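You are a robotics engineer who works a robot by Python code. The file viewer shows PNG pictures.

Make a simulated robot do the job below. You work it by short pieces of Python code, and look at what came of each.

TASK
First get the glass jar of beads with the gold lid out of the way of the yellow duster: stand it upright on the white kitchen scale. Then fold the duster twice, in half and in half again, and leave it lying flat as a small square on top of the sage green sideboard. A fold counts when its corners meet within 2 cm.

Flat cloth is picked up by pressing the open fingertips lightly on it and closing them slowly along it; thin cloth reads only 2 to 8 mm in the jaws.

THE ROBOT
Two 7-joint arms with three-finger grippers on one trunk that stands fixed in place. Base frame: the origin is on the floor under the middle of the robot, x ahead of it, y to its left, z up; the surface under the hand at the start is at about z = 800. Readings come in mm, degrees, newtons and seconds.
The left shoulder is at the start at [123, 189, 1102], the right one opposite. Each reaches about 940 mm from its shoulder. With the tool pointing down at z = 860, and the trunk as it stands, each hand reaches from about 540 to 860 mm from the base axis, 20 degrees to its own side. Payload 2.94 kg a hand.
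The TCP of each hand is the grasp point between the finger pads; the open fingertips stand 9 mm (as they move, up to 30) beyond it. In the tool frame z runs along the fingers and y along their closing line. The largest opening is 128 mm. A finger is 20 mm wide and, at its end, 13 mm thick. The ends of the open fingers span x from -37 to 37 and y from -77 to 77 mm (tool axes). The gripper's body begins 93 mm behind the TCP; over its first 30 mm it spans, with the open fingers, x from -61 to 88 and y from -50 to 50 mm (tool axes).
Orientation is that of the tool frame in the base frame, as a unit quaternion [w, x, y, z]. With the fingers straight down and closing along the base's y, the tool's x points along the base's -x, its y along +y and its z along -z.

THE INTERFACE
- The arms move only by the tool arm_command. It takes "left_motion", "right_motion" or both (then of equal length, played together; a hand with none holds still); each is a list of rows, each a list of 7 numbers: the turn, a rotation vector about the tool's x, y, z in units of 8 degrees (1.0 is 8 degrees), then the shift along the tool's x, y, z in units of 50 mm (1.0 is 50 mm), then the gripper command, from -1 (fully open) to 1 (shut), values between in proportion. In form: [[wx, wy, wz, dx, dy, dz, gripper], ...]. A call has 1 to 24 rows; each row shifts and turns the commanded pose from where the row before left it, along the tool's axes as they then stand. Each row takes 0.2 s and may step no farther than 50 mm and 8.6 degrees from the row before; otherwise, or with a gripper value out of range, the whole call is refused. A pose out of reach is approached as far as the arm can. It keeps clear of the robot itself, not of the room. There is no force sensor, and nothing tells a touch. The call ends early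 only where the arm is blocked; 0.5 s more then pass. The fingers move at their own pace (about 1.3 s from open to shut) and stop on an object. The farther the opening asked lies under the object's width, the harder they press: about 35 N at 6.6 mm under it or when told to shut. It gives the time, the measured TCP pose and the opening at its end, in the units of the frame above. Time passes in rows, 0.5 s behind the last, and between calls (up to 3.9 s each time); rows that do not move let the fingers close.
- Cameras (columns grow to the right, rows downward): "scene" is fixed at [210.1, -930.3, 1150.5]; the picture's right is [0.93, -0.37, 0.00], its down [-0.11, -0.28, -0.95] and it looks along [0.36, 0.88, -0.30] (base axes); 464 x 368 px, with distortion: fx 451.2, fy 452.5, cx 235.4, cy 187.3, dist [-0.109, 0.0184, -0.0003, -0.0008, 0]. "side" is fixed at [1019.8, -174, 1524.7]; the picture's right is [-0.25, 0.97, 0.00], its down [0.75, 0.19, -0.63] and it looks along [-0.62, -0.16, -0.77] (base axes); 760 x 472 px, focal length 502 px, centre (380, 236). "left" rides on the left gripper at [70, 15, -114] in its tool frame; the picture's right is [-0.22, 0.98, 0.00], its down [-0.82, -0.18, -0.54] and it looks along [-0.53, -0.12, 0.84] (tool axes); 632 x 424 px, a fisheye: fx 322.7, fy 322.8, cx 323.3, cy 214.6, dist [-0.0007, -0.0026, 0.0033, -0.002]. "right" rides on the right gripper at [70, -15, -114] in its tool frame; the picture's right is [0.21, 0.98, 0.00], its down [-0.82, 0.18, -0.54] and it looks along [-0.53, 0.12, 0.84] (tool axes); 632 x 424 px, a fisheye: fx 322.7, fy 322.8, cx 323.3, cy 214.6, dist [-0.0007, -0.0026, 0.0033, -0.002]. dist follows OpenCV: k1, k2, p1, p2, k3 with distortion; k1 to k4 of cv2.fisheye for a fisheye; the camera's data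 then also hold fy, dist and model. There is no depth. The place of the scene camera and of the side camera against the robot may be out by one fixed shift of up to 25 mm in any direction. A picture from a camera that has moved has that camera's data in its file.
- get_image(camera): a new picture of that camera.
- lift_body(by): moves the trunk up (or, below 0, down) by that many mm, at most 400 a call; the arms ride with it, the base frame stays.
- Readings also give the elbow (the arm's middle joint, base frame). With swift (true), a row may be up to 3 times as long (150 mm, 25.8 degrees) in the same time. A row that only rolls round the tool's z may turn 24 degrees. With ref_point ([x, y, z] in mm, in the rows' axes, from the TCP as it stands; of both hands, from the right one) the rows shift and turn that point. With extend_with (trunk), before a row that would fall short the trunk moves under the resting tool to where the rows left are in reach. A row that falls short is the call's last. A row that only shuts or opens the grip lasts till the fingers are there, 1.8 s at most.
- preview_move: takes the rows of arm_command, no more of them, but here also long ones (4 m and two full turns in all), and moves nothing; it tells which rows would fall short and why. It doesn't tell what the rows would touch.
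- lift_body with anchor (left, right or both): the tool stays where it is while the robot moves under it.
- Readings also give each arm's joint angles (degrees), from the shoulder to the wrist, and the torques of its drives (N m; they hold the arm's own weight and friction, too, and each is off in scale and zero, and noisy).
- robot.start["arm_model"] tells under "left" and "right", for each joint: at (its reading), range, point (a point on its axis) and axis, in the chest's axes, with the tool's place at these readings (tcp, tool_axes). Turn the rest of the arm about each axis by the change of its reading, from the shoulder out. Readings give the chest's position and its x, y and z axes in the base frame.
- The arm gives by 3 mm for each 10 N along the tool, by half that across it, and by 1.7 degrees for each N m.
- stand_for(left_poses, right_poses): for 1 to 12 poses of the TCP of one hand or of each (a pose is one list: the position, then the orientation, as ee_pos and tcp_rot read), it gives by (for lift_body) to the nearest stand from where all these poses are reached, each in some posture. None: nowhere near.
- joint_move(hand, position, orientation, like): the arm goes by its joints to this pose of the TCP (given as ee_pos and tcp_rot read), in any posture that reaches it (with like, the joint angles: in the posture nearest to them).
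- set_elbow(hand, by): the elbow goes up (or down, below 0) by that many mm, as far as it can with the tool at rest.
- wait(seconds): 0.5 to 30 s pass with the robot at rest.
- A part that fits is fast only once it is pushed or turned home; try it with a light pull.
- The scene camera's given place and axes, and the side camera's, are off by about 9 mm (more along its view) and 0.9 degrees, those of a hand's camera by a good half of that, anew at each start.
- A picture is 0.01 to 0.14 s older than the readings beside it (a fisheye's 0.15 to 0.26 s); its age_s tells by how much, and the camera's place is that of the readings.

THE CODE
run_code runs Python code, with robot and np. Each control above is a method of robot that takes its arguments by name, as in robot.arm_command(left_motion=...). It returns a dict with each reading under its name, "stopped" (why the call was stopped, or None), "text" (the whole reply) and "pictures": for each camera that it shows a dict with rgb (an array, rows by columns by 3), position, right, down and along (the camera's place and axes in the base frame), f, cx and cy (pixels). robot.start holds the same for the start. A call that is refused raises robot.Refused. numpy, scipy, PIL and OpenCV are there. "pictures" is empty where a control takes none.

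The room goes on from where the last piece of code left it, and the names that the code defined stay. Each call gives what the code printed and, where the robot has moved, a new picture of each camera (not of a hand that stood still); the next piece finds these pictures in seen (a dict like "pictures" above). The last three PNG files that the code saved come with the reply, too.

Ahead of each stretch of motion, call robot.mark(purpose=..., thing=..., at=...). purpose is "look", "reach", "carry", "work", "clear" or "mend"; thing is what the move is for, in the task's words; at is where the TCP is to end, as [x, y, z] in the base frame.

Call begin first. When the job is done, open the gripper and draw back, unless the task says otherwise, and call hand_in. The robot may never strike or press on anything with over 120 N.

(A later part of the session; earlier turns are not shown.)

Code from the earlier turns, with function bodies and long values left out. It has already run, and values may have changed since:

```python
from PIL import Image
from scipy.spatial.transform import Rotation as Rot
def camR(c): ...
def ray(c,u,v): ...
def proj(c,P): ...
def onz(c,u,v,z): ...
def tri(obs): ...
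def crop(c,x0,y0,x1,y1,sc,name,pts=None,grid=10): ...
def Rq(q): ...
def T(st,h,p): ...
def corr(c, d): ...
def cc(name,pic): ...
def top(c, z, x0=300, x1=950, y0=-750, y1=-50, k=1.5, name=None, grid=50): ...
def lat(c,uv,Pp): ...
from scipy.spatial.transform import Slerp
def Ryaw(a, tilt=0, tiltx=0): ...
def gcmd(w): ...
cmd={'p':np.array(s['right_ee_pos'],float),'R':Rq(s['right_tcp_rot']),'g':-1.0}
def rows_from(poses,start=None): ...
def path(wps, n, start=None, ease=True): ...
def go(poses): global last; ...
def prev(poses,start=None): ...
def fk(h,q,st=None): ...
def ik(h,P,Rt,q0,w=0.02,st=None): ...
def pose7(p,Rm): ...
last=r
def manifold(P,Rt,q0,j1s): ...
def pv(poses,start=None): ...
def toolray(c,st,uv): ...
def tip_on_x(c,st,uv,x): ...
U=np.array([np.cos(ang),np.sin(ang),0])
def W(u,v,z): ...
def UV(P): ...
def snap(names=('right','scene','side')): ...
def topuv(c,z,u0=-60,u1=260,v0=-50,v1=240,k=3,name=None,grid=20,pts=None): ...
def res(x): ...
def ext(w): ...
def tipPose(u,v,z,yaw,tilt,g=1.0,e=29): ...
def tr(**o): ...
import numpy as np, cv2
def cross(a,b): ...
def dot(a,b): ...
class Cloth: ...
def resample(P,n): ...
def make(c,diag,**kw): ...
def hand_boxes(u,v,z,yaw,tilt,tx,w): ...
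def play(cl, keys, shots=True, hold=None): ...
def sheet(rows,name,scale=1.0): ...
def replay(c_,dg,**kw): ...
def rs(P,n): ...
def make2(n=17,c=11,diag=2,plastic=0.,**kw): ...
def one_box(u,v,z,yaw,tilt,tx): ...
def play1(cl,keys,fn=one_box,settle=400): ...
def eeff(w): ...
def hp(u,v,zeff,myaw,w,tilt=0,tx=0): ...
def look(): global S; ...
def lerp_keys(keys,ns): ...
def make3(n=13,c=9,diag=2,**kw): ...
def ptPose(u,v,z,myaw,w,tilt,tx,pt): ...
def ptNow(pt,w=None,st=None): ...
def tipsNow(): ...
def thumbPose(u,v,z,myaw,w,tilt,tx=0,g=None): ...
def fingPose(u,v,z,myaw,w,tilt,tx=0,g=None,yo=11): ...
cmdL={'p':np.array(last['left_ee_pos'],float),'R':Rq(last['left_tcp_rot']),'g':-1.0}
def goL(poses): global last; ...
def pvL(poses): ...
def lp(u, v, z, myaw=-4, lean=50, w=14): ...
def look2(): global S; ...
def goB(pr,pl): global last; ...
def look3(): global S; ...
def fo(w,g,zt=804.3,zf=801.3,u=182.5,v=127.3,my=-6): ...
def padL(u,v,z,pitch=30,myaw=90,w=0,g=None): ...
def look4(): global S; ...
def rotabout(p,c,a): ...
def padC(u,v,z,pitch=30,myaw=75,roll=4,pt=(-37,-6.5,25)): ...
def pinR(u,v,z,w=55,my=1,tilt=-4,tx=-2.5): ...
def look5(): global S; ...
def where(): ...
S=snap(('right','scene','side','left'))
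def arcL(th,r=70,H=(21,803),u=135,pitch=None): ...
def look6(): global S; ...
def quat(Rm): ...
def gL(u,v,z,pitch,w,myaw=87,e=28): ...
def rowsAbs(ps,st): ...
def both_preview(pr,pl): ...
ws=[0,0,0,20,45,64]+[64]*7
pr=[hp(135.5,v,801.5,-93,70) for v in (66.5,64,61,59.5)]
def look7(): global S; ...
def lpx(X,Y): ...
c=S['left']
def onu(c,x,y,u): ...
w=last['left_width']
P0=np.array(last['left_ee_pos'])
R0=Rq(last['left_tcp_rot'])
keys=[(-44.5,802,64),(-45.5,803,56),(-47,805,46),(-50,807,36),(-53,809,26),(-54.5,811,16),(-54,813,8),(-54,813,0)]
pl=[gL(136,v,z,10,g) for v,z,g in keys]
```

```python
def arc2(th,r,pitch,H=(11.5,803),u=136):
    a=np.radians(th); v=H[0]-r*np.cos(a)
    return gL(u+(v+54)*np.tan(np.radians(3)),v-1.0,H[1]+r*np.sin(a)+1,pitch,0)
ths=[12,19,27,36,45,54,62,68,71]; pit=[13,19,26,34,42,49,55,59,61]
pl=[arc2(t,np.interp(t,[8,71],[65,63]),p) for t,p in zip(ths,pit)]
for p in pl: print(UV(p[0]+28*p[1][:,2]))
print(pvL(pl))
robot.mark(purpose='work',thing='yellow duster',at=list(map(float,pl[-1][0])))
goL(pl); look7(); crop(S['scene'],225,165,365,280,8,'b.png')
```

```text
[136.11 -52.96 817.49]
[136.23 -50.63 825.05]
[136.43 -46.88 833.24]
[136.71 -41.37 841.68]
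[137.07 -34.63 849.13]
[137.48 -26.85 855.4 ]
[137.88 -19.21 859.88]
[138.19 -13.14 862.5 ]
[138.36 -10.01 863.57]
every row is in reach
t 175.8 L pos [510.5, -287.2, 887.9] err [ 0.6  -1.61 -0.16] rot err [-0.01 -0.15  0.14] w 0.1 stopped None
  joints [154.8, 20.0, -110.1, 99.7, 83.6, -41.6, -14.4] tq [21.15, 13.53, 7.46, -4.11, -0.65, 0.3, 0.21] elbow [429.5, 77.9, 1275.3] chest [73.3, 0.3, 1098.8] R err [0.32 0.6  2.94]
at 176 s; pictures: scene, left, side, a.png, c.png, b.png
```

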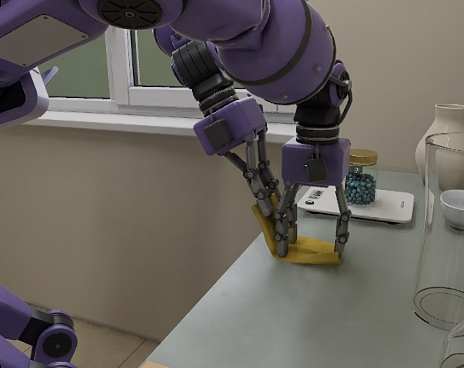

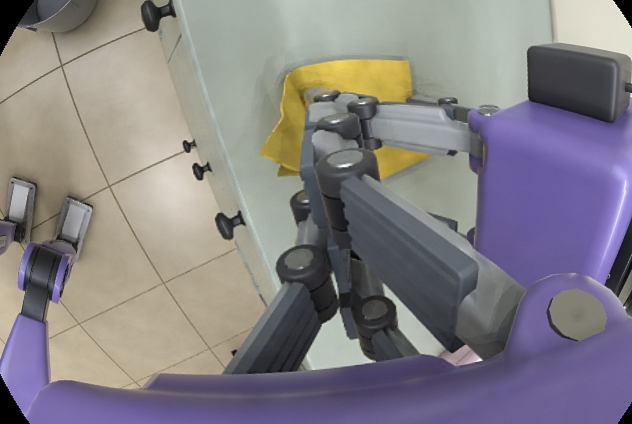

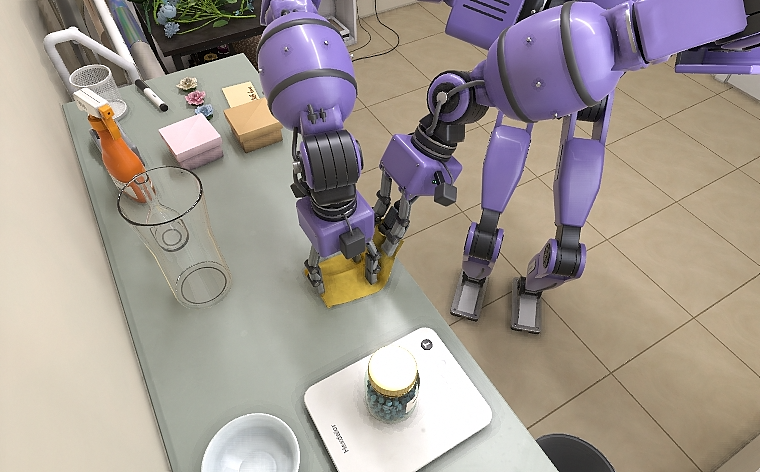

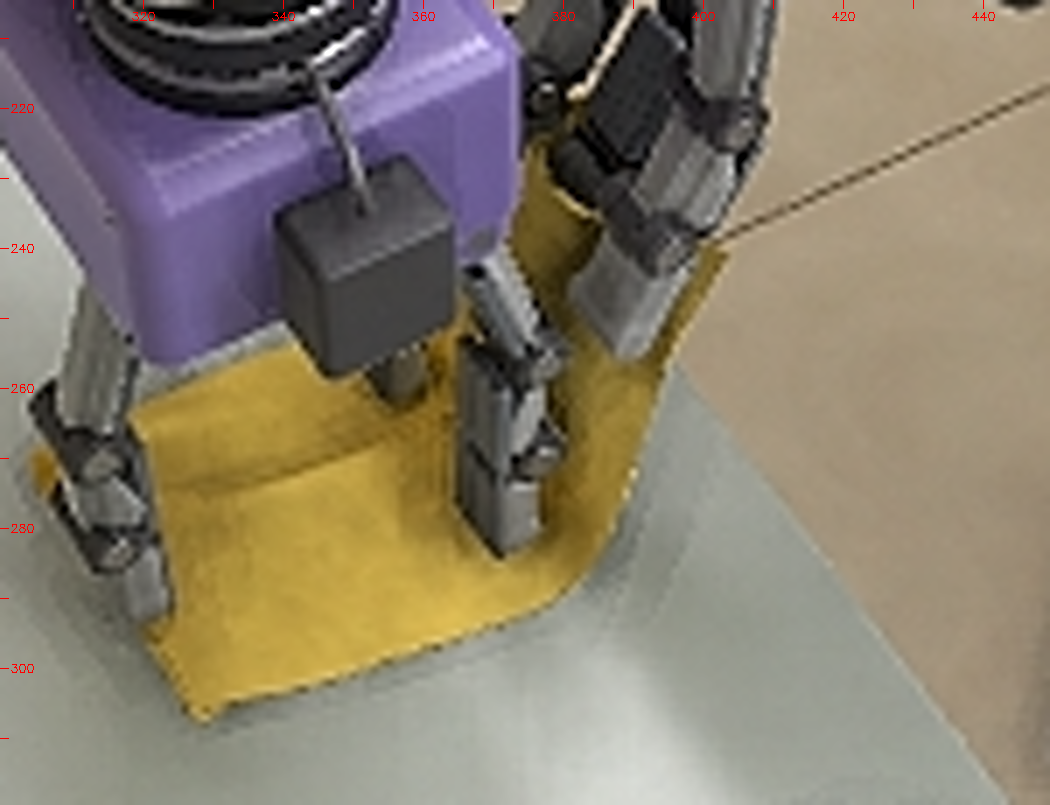

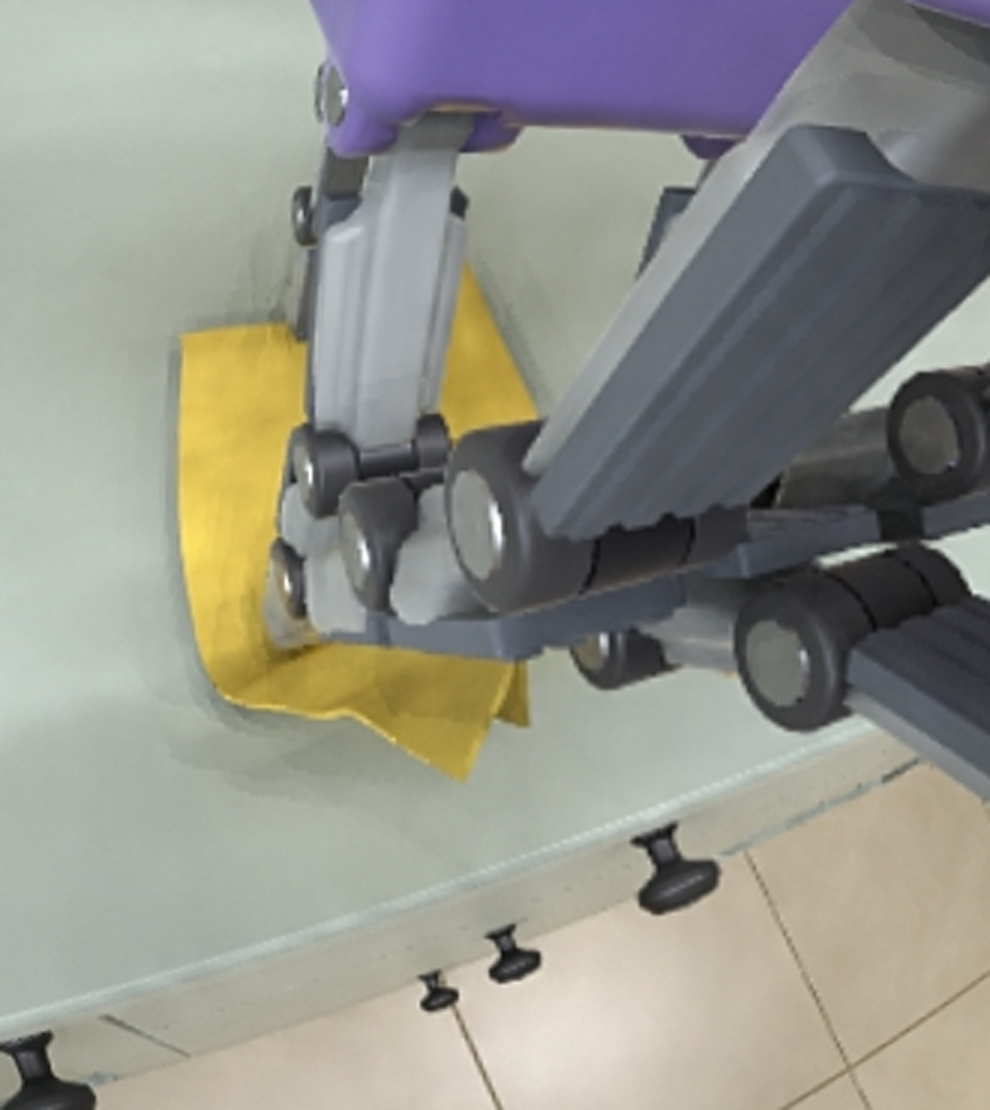

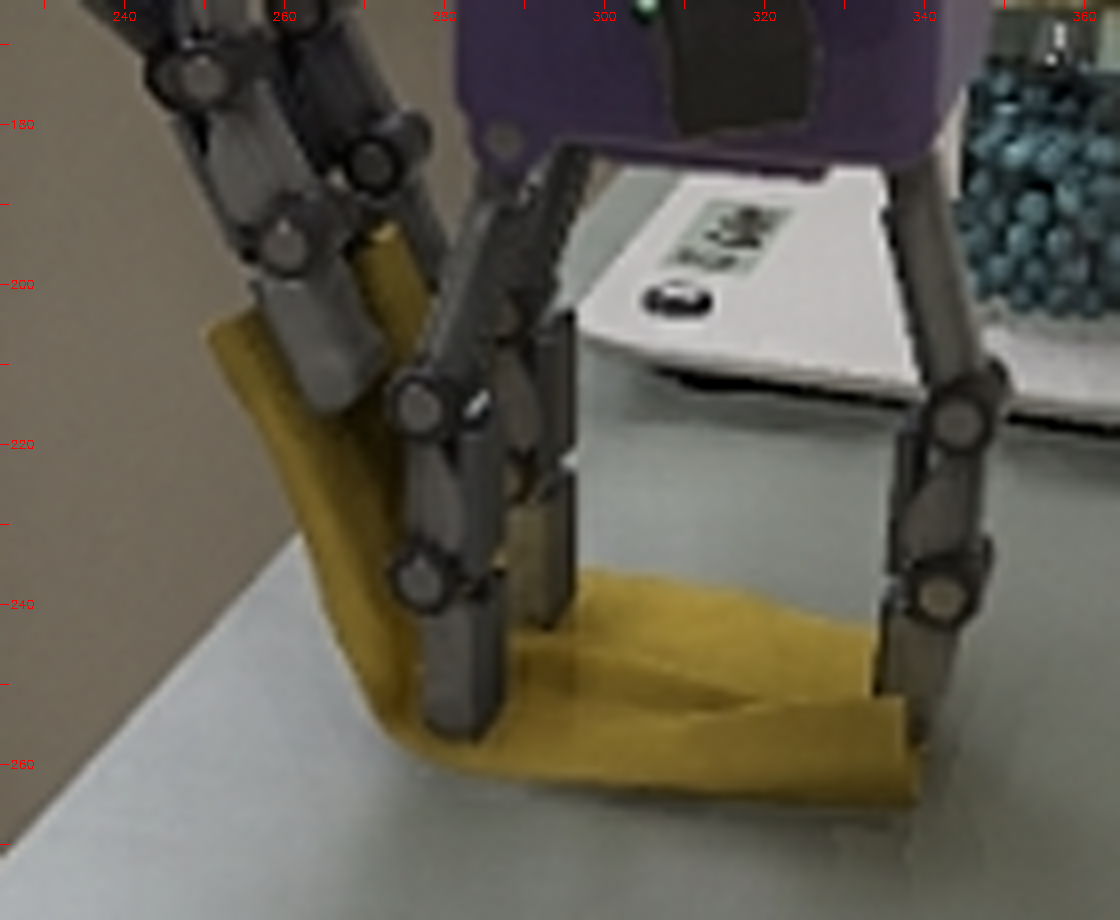

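```python
pr=path([hp(135.5,70,822,-93,70),hp(100,80,848,-93,70),hp(20,60,875,-93,70),hp(-45,5,890,-93,70)],14)
st=dict(cmdL)
plm=path([gL(139.3,8,866,69,0),gL(140.3,28,864,77,0),gL(141.2,46,858,83,0)],7,start=cmdL)
pl=[(cmdL['p'],cmdL['R'],cmdL['g'])]*9+plm
for a,b in zip(pr+[pr[-1]]*2,pl): print(UV(a[0]+26*a[1][:,2]),UV(b[0]+28*b[1][:,2]))
print(both_preview(pr,pl+[gL(142,57,852,87,0),gL(142.3,66,845,90,0),gL(142.3,72,840,92,0),gL(142.3,76,838,95,0)]))
```

```text
[137.06  64.5  811.05] [138.36 -10.01 863.57]
[135.55  69.95 822.05] [138.36 -10.01 863.57]
[126.24  74.82 832.84] [138.36 -10.01 863.57]
[109.45  78.9  843.21] [138.36 -10.01 863.57]
[ 92.23  80.18 851.94] [138.36 -10.01 863.57]
[ 72.08  78.71 859.68] [138.36 -10.01 863.57]
[ 50.13  74.17 866.49] [138.36 -10.01 863.57]
[ 29.74  66.18 872.28] [138.36 -10.01 863.57]
[ 13.53  54.98 877.13] [138.36 -10.01 863.57]
[ -1.29  43.13 881.29] [138.62  -5.04 864.78]
[-15.11  31.61 884.69] [139.02   2.56 865.97]
[-27.37  21.   887.26] [139.5   11.91 865.69]
[-37.5   11.91 889.05] [140.01  22.09 864.68]
[-45.     5.   890.16] [140.5   31.94 863.29]
[-45.     5.   890.16] [140.92  40.36 860.43]
[-45.     5.   890.16] [141.2  46.  858. ]
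left hand would fall short: row 18, 19, 20 (row 18: the arm would meet the robot's body; short by 4.0 mm and 1.0 degrees; no clear posture reaches the last pose from here; with extend_with the robot looks for a place from which the rows are in reach)
at 176 s; pictures: scene, side
```

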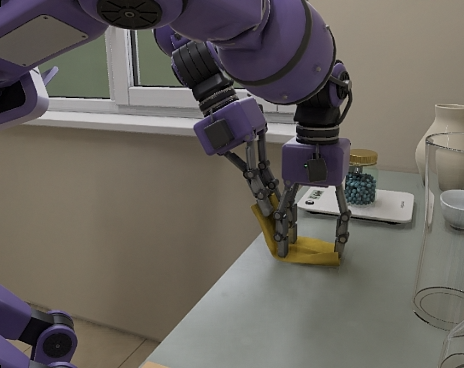

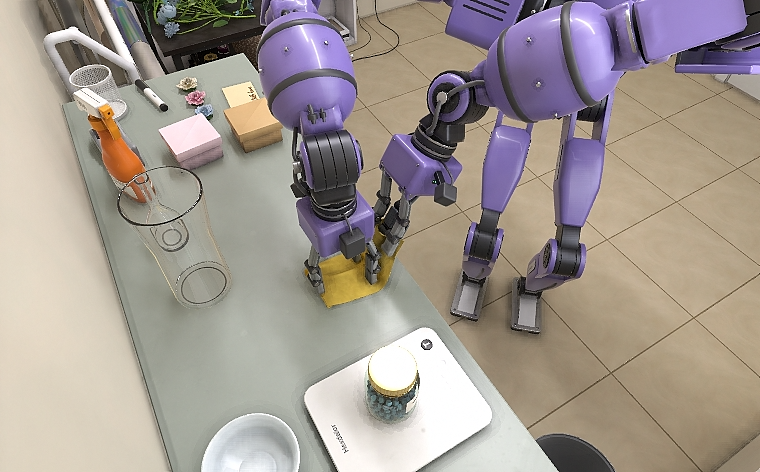

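```python
print('C',UV(onz(S['side'],327.5,307.3,802)))
plm=path([gL(138.8,8,866,69,0),gL(139.3,28,864,76,0),gL(139.6,46,858,82,0)],7,start=cmdL)
pl=[(cmdL['p'],cmdL['R'],cmdL['g'])]*9+plm
robot.mark(purpose='work',thing='yellow duster',at=list(map(float,pl[-1][0])))
goB(pr,pl)
def look8():
    global S
    S=snap(('right','scene','side','left'))
    crop(S['side'],285,205,420,325,8,'a.png'); crop(S['scene'],255,180,365,280,10,'b.png')
    im=cv2.resize(np.ascontiguousarray(S['left']['rgb'][20:300,170:480]),None,fx=3.5,fy=3.5,interpolation=cv2.INTER_CUBIC); Image.fromarray(im).save('c.png')
look8()
```

```text
C [176.31 102.9  802.  ]
t 179.4 R err [ 1.2  -0.55  1.34] [ 0.19 -0.17  0.35] w 70.5 | L err [ 0.93 -1.47 -2.13] w 0.1 stopped None
  jR [-33.4, 91.7, 70.8, 121.9, 99.2, -89.3, -18.3] jL [144.2, 4.8, -99.9, 56.4, 113.8, -69.4, -56.7]
at 179 s; pictures: scene, right, left, side, a.png, b.png, c.png
```

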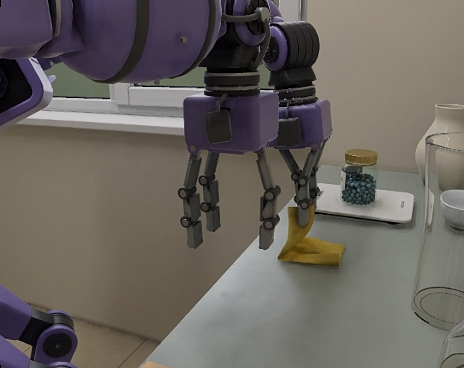

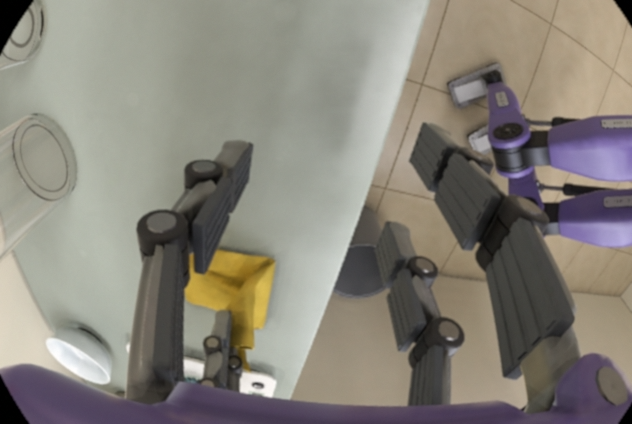

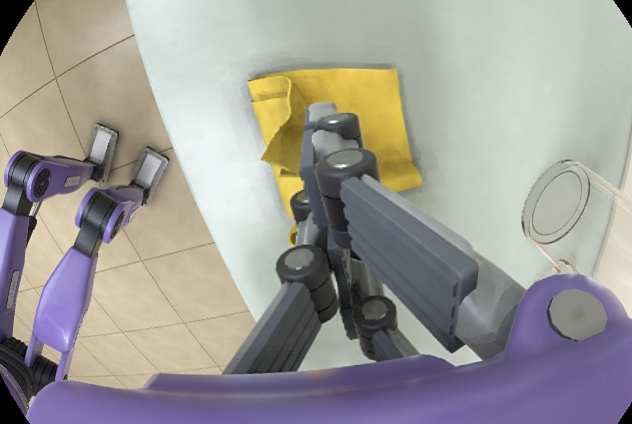

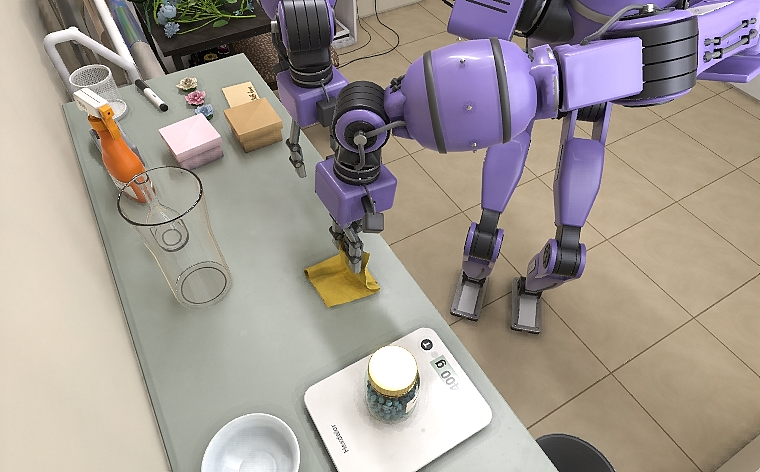

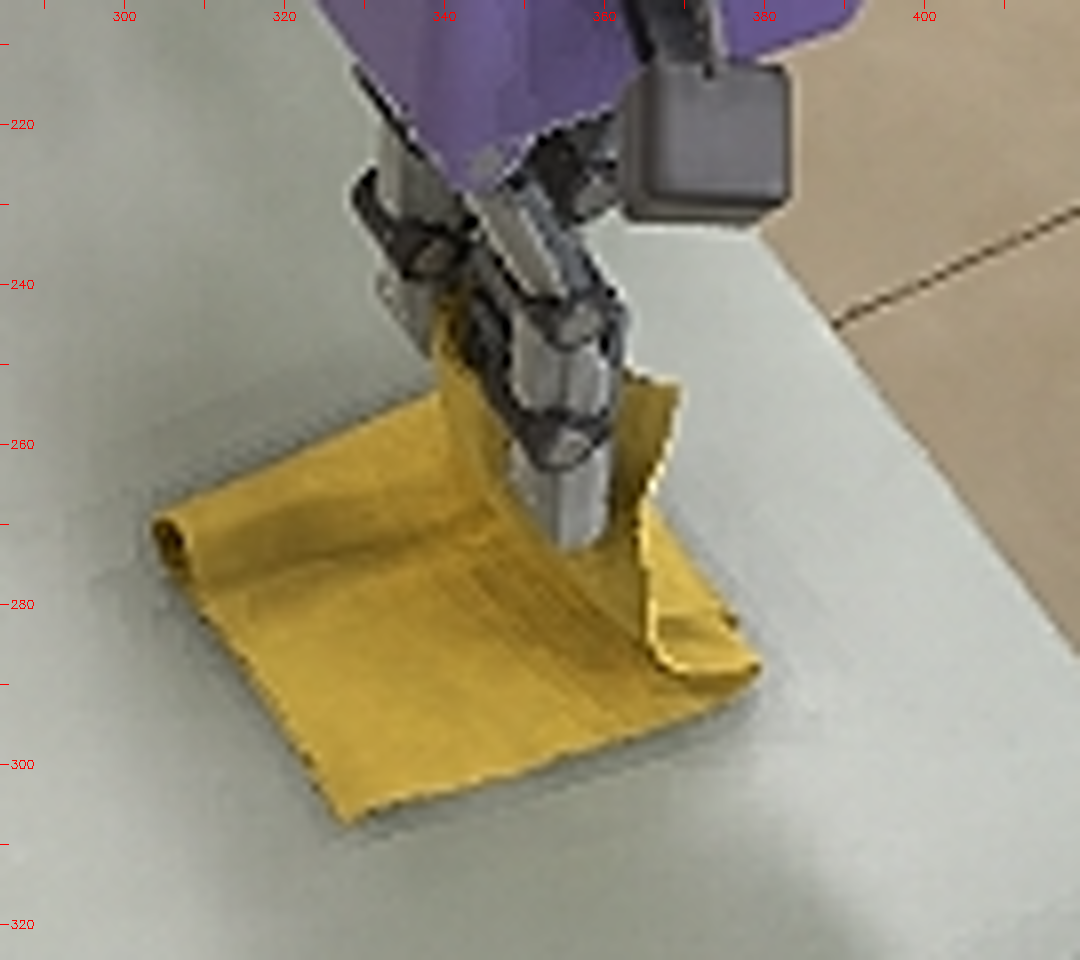

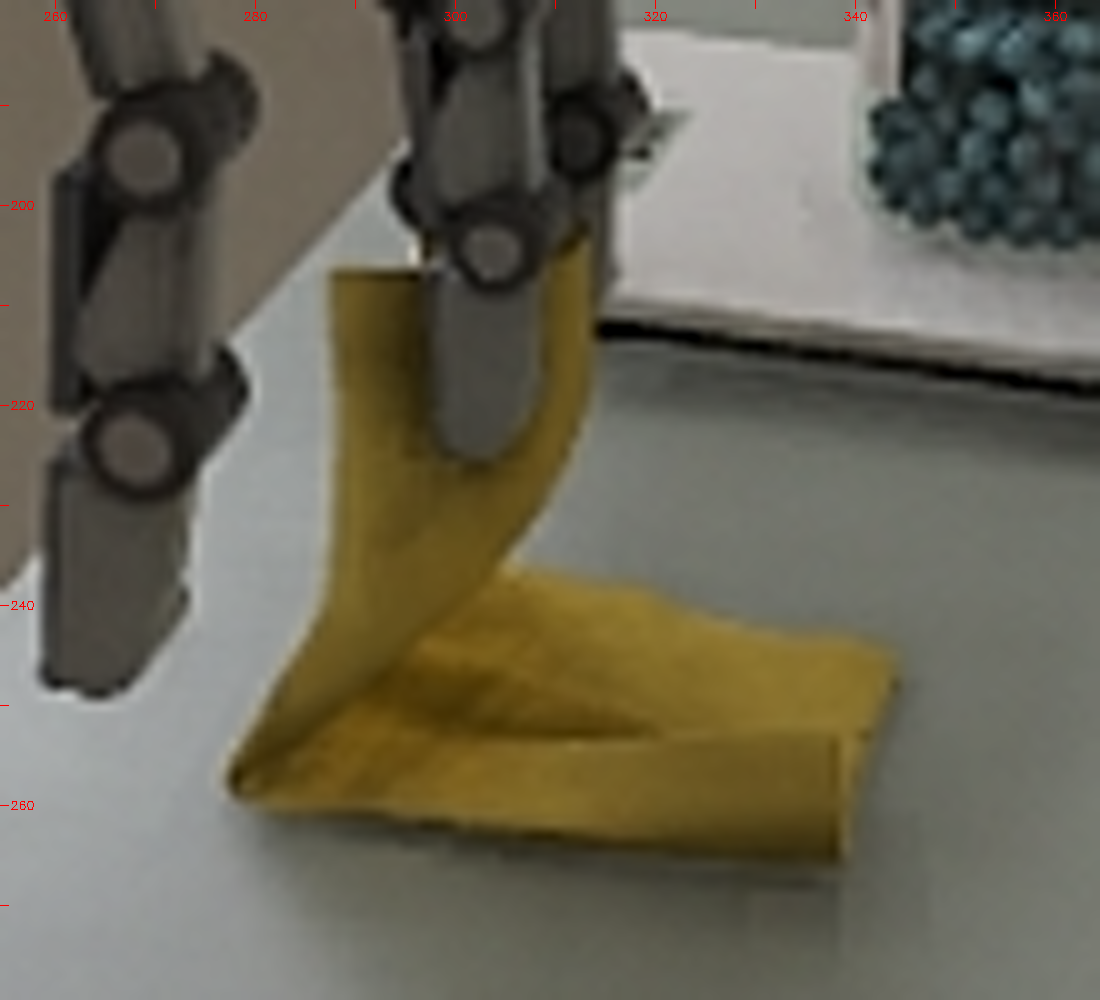

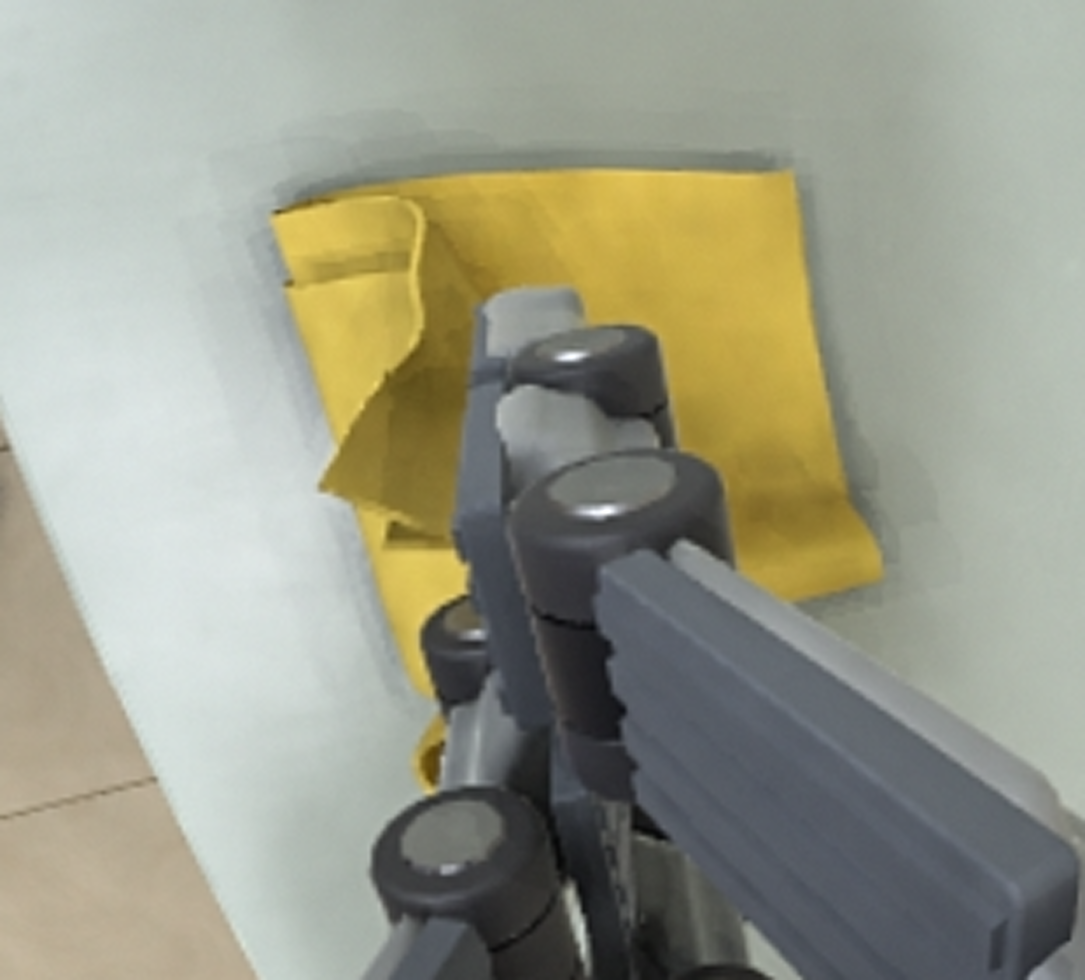

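```python
def lp8(X,Y): return (170+X/3.5-0.5,20+Y/3.5-0.5)
def sp8(X,Y): return (285+X/8-0.5,205+Y/8-0.5)
def cp8(X,Y): return (255+X/10-0.5,180+Y/10-0.5)
print('crease open inner',tr(side=sp8(762,667),left=lp8(272,212)))
print('crease open outer',tr(side=sp8(738,622),left=lp8(284,288)))
print('C',tr(side=sp8(345,827),left=lp8(795,171)),tr(side=sp8(345,827),scene=cp8(903,672)))
print('far fold',tr(side=sp8(153,522),left=lp8(884,577)))
print('A',tr(side=sp8(679,386),left=lp8(318,490)))
print('crease tube',tr(scene=cp8(227,780),right=(275,260.5)), UV(onz(S['scene'],*cp8(227,780),806)))
print('bend',tr(side=sp8(655,660),left=lp8(420,205)))
print('tube end',tr(scene=cp8(331,272),left=lp8(416,770)))
crop(S['right'],175,235,295,385,7,'a.png')
P0=np.array(last['left_ee_pos']); R0=Rq(last['left_tcp_rot']); print('tip',UV(P0+27*R0[:,2]))
```

```text
crease open inner (array([186.13,  12.12, 806.92]), [0.4, 0.4])
crease open outer (array([172.7 ,  10.68, 804.83]), [0.3, 0.3])
C (array([175.82, 102.47, 798.96]), [0.2, 0.2]) (array([177.16, 103.47, 801.47]), [0.4, 0.4])
far fold (array([ 97.24, 109.71, 812.09]), [0.4, 0.4])
A (array([160.93,  17.6 , 876.29]), [0.2, 0.2])
crease tube (array([ 86.88,  16.46, 806.26]), [1.3, 1.3]) [ 88.96  16.92 806.  ]
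bend (array([183.56,  35.63, 822.69]), [0.2, 0.2])
tube end (array([122.89,  20.28, 878.77]), [0.3, 0.3])
tip [139.39  47.5  856.85]
at 179 s; pictures: a.png
```

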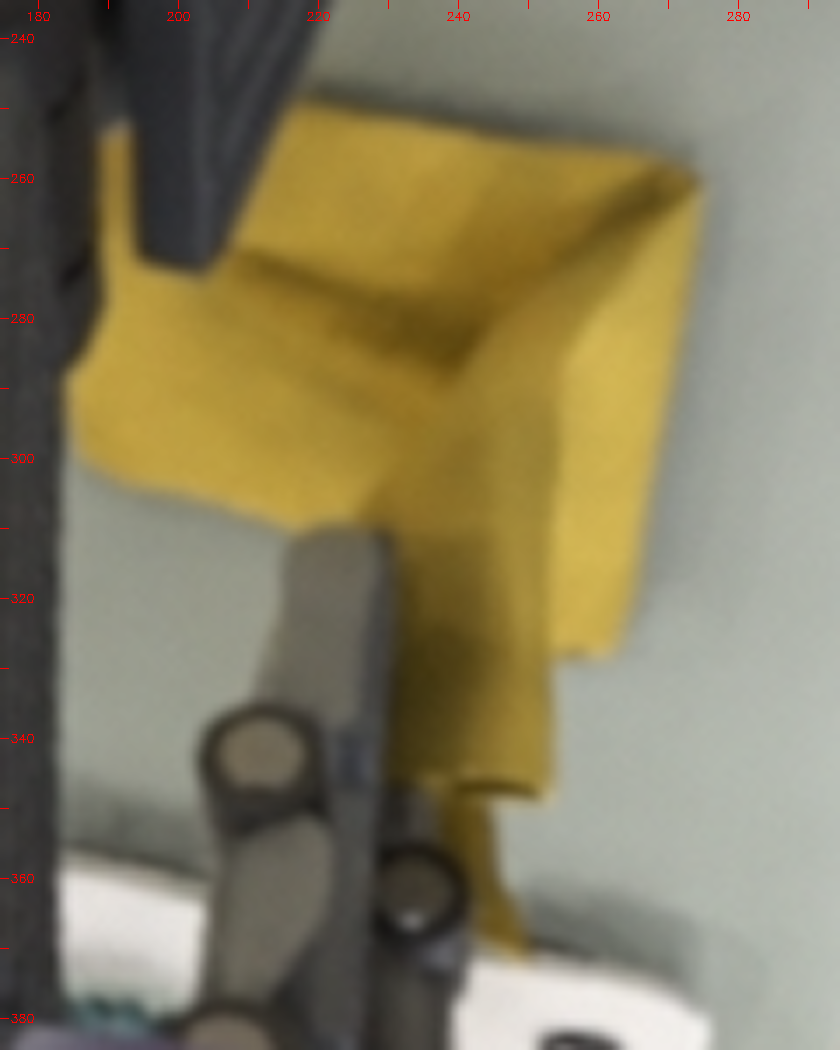

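```python
keys=[(50,857,82,30),(57,855,80,50),(71,853,77,50),(84,851,74,50),(95,848,71,50)]
pl=[gL(139.5,v,z,p,g) for v,z,p,g in keys]
print(pvL(pl+[gL(139.5,110,840,66,50)]))
robot.mark(purpose='work',thing='yellow duster',at=list(map(float,pl[-1][0])))
goL(pl); look8()
```

```text
every row is in reach
t 180.8 L pos [585.7, -364.9, 873.5] err [ 0.14 -0.19 -0.97] rot err [-0.09 -0.11  0.03] w 49.8 stopped None
  joints [144.3, 4.0, -103.3, 56.9, 108.6, -57.0, -53.2] tq [24.32, 14.45, 6.77, -4.56, -0.34, 0.66, 0.25] elbow [426.0, -2.5, 1182.4] chest [71.9, -1.3, 1097.3] R err [ 1.4  -0.45  1.24]
at 181 s; pictures: scene, left, side, a.png, b.png, c.png
```

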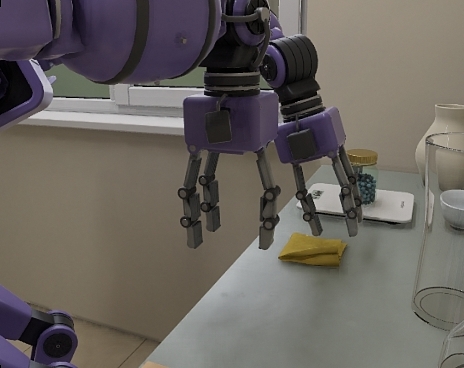

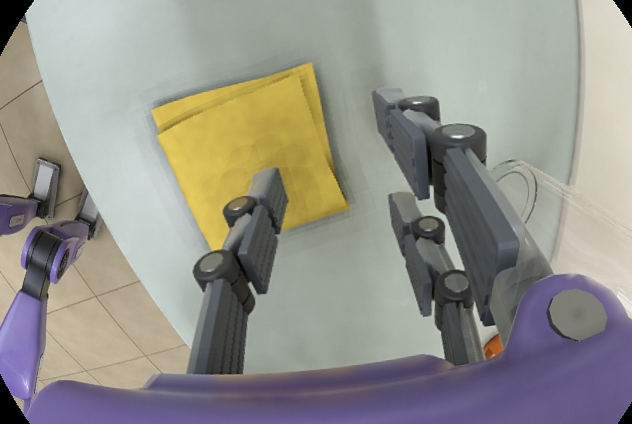

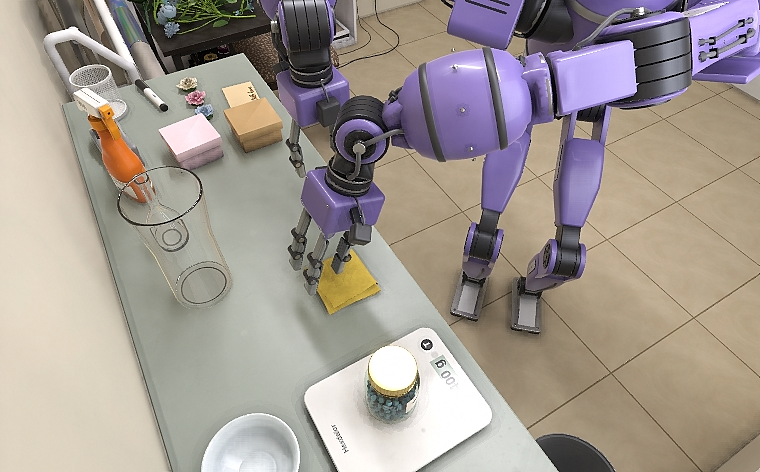

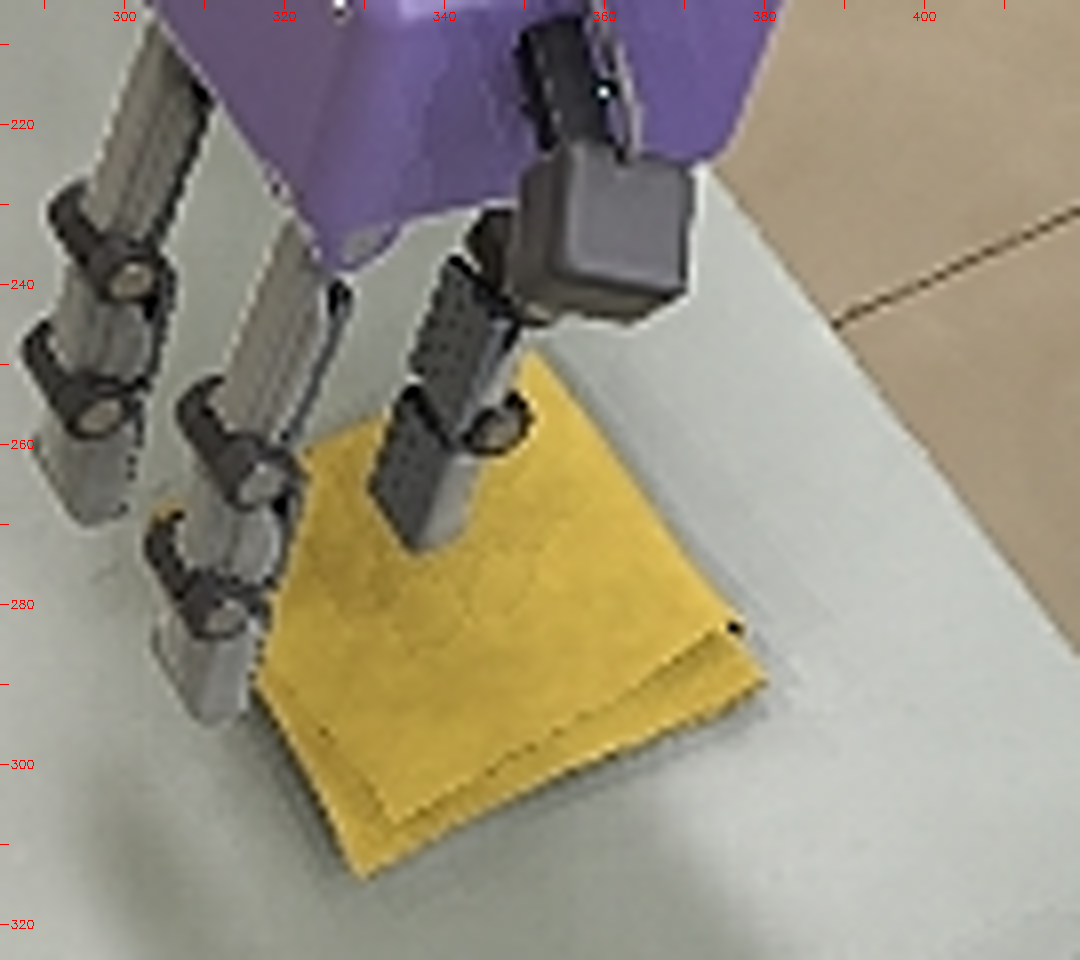

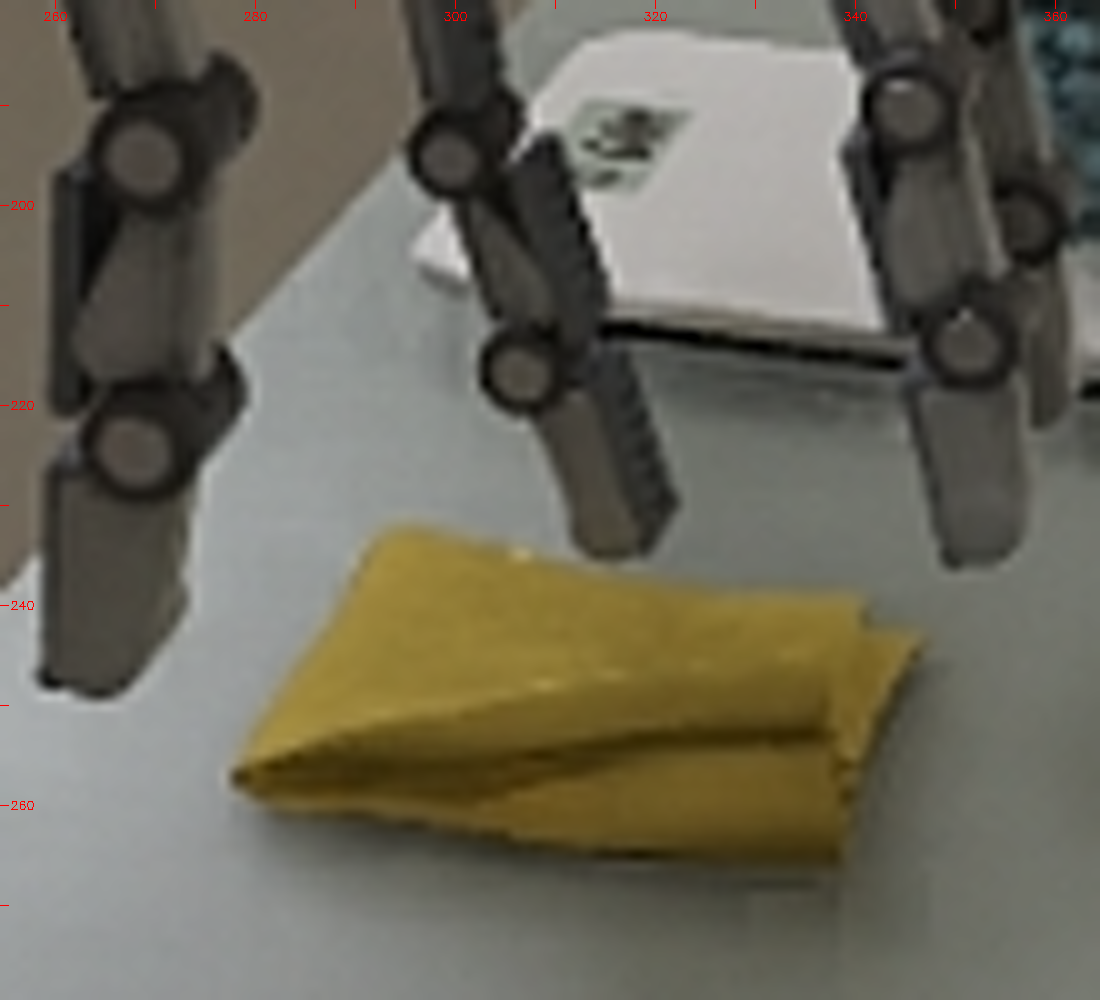

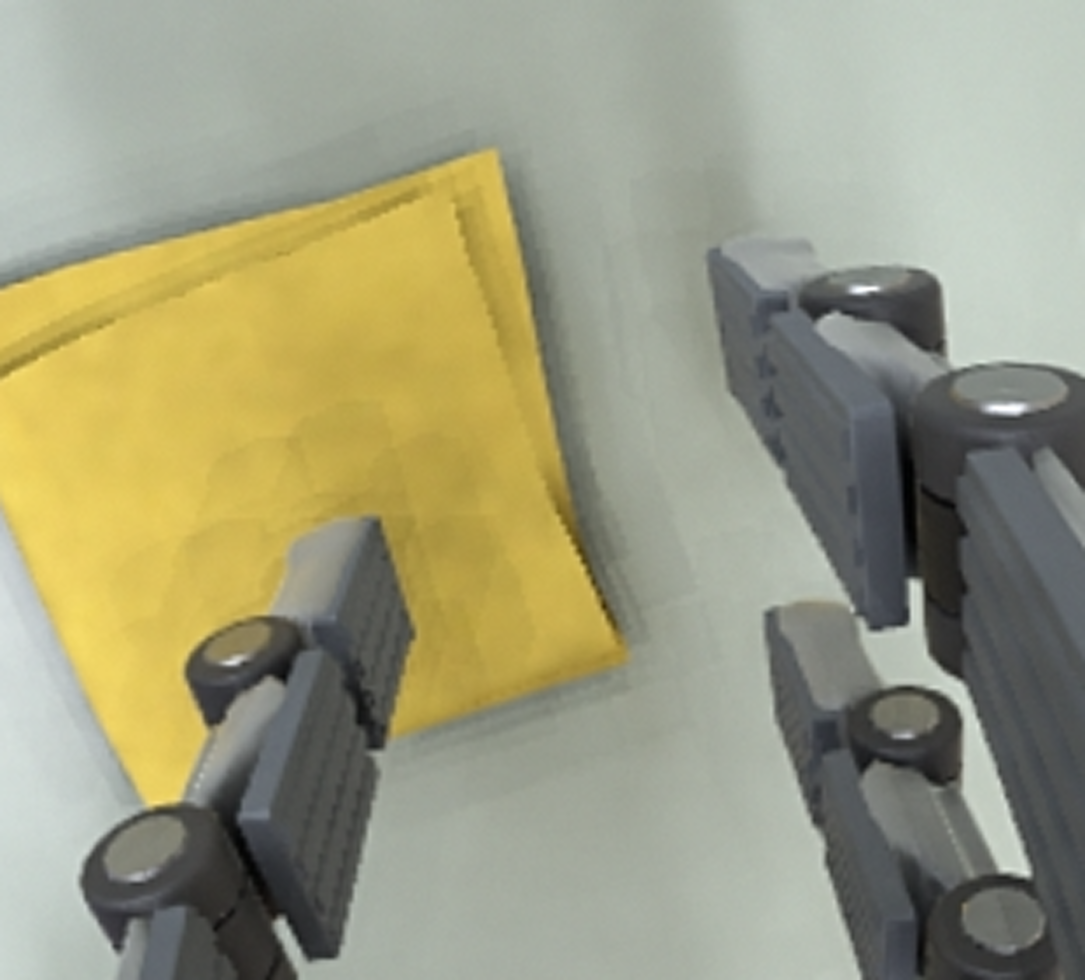

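```python
print('A',tr(side=sp8(361,880),left=lp8(498,149)),tr(side=sp8(361,880),scene=cp8(928,633)))
print('B',tr(side=sp8(396,826),left=lp8(450,195)),tr(side=sp8(396,826),scene=cp8(866,597)))
print('far fold',tr(scene=cp8(838,742),left=lp8(628,660)))
crop(S['left'],270,45,370,230,6,'a.png',grid=5)
crop(S['right'],175,235,295,335,9,'b.png',grid=5)
crop(S['scene'],325,230,355,272,22,'c.png',grid=5)
```

```text
A (array([191.06, 106.4 , 804.8 ]), [0.7, 0.7]) (array([190.49, 105.38, 802.89]), [0.2, 0.2])
B (array([185.88,  96.06, 809.71]), [0.8, 0.8]) (array([186.33,  95.32, 809.51]), [0.2, 0.2])
far fold (array([103.46, 108.46, 823.3 ]), [0.2, 0.2])
at 181 s; pictures: a.png, b.png, c.png
```

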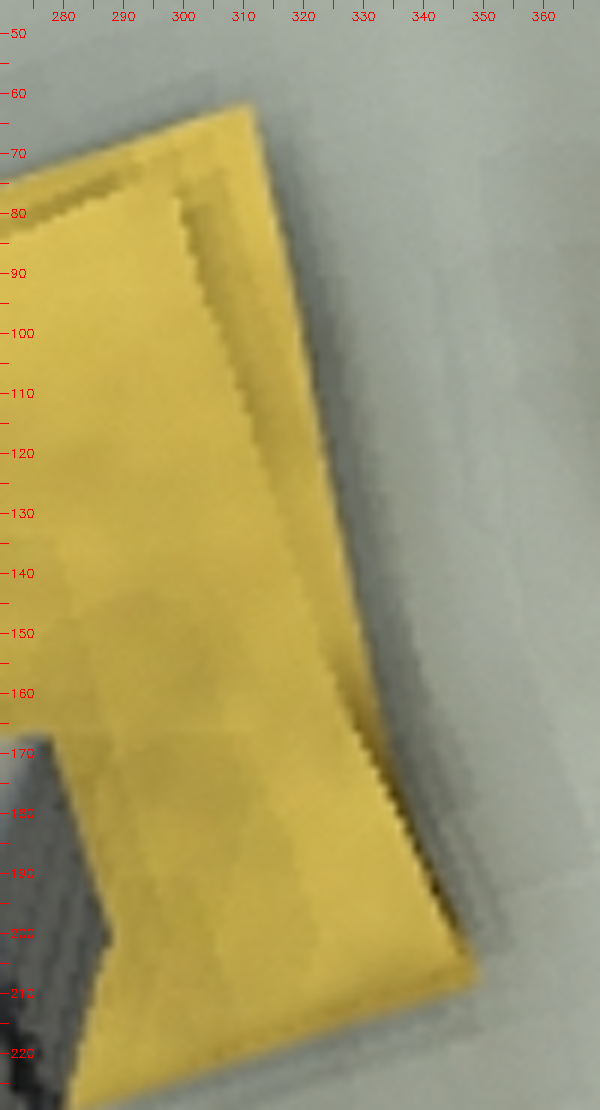

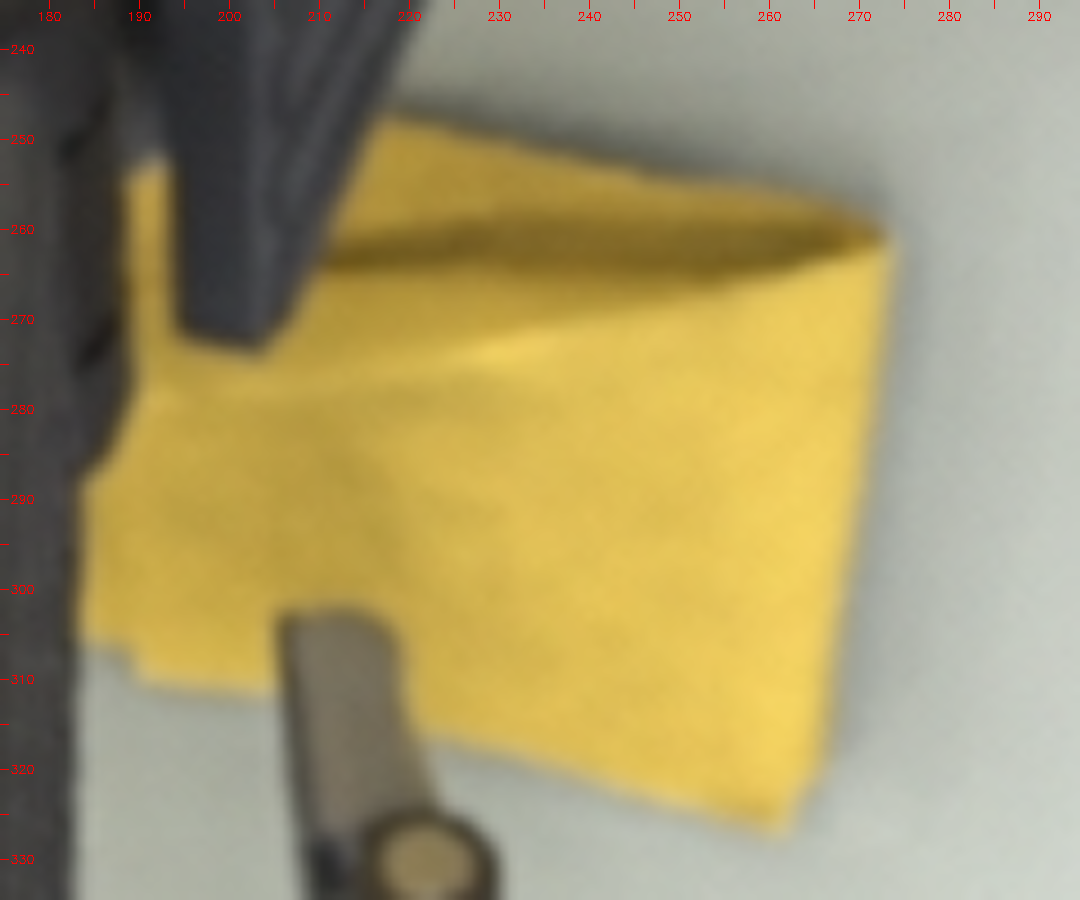

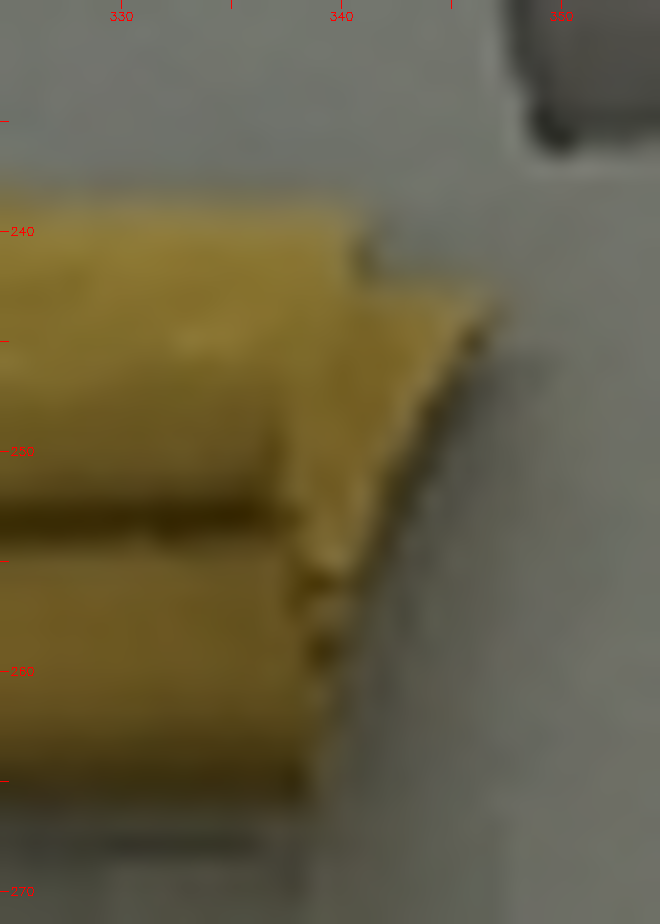

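```python
def onu(c,x,y,u):
    a=UV(onz(c,x,y,700)); b=UV(onz(c,x,y,780)); t=(u-a[0])/(b[0]-a[0]); return a+t*(b-a)
print(tr(scene=(309,248),right=(230,273)), onu(S['scene'],337,246,114), onu(S['scene'],337,253,104))
def pat(z,tilt,w,g=None,u=165,v=70,my=-186): return thumbPose(u,v,z,my,w,tilt,0,g)
hov=pat(822,-22,44)
for t,w,z in [(-22,44,822),(-22,44,808),(-12,46,807.5),(-5,51,807.3),(0,54,807.3)]:
    p=pat(z,t,w); print(t,w,[UV(p[0]+p[1]@np.array([x,w/2,eeff(w)])) for x in (27,-27)])
sl=Slerp([0,1],Rot.from_matrix([cmd['R'],hov[1]]))
pr=path([(W(60,60,905),sl(0.5).as_matrix(),gcmd(55)),(hov[0]+np.array([0,0,18])-12*U,sl(0.92).as_matrix(),gcmd(44)),hov],17)
pl=path([gL(185,30,885,66,80),gL(250,-110,930,58,128)],11,start=cmdL)
for ps_,s in ((pr,None),(pl,cmdL)):
    rw=np.array(rows_from(ps_) if s is None else rows_from(ps_,s)); print(np.linalg.norm(rw[:,:3],axis=1).max()*8,np.linalg.norm(rw[:,3:6],axis=1).max()*50)
for a,b in zip(pr,pl+[pl[-1]]*6): print(UV(a[0]+28*a[1][:,2]),UV(a[0]-238*a[1][:,2]),'|',UV(b[0]+28*b[1][:,2]),UV(b[0]-238*b[1][:,2]))
print(both_preview(pr+[pat(808,-22,44),pat(807,-10,48),pat(807,0,54)],pl))
```

```text
(array([108.67,  57.09, 817.26]), [5.6, 5.6]) [114.   103.46 830.38] [104.   106.16 823.76]
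-22 44 [array([121.26, 101.75, 840.92]), array([115.61,  48.04, 840.92])]
-22 44 [array([121.26, 101.75, 826.92]), array([115.61,  48.04, 826.92])]
-12 46 [array([116.75, 102.22, 818.42]), array([111.11,  48.52, 818.42])]
-5 51 [array([110.85, 102.84, 812.31]), array([105.21,  49.14, 812.31])]
0 54 [array([107.65, 103.18, 807.3 ]), array([102.01,  49.47, 807.3 ])]
7.593891508564967 16.16163066470647
1.4911694450802526 28.92255002797861
[-38.75   9.44 888.1 ] [ -36.03   11.65 1154.08] | [146.82  85.67 854.2 ] [ 142.11   -4.12 1104.54]
[-30.52  15.01 887.87] [ -24.06   19.92 1153.74] | [156.86  72.12 862.74] [ 151.91  -22.33 1111.36]
[-20.59  21.34 887.35] [  -9.39   29.18 1153.  ] | [168.78  54.97 872.64] [ 163.54  -45.16 1119.02]
[ -9.23  28.08 886.48] [   7.65   38.81 1151.72] | [181.86  34.96 882.76] [ 176.28  -71.54 1126.44]
[  3.24  34.95 885.22] [  26.66   48.24 1149.85] | [195.33  12.77 892.31] [ 189.43  -99.85 1133.22]
[ 16.5   41.68 883.58] [  47.16   56.99 1147.36] | [208.2  -10.92 901.58] [ 201.99 -129.53 1139.59]
[ 30.22  48.1  881.61] [  68.63   64.66 1144.3 ] | [219.96 -35.04 910.06] [ 213.44 -159.43 1145.09]
[ 44.05  54.06 879.39] [  90.5    70.99 1140.76] | [230.26 -58.38 917.32] [ 223.46 -188.11 1149.44]
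[ 57.71  59.48 877.03] [ 112.44   75.78 1136.82] | [238.83 -79.6  923.1 ] [ 231.79 -213.99 1152.55]
[ 72.01  63.73 874.06] [ 135.48   78.23 1131.97] | [245.47 -97.29 927.32] [ 238.24 -235.43 1154.52]
[ 86.56  66.76 870.25] [ 158.19   78.42 1126.16] | [ 250. -110.  930.] [ 242.62 -250.77 1155.58]
[100.31  68.88 865.66] [ 179.29   76.85 1119.54] | [ 250. -110.  930.] [ 242.62 -250.77 1155.58]
[112.42  70.36 860.43] [ 197.75   74.11 1112.34] | [ 250. -110.  930.] [ 242.62 -250.77 1155.58]
[122.33  71.44 854.84] [ 212.95   70.74 1104.92] | [ 250. -110.  930.] [ 242.62 -250.77 1155.58]
[129.86  72.23 848.87] [ 224.45   67.47 1097.44] | [ 250. -110.  930.] [ 242.62 -250.77 1155.58]
[135.24  72.6  840.57] [ 232.47   64.69 1088.03] | [ 250. -110.  930.] [ 242.62 -250.77 1155.58]
[138.99  72.73 833.35] [ 238.09   62.32 1079.98] | [ 250. -110.  930.] [ 242.62 -250.77 1155.58]
every row is in reach
at 181 s; pictures: scene, side
```

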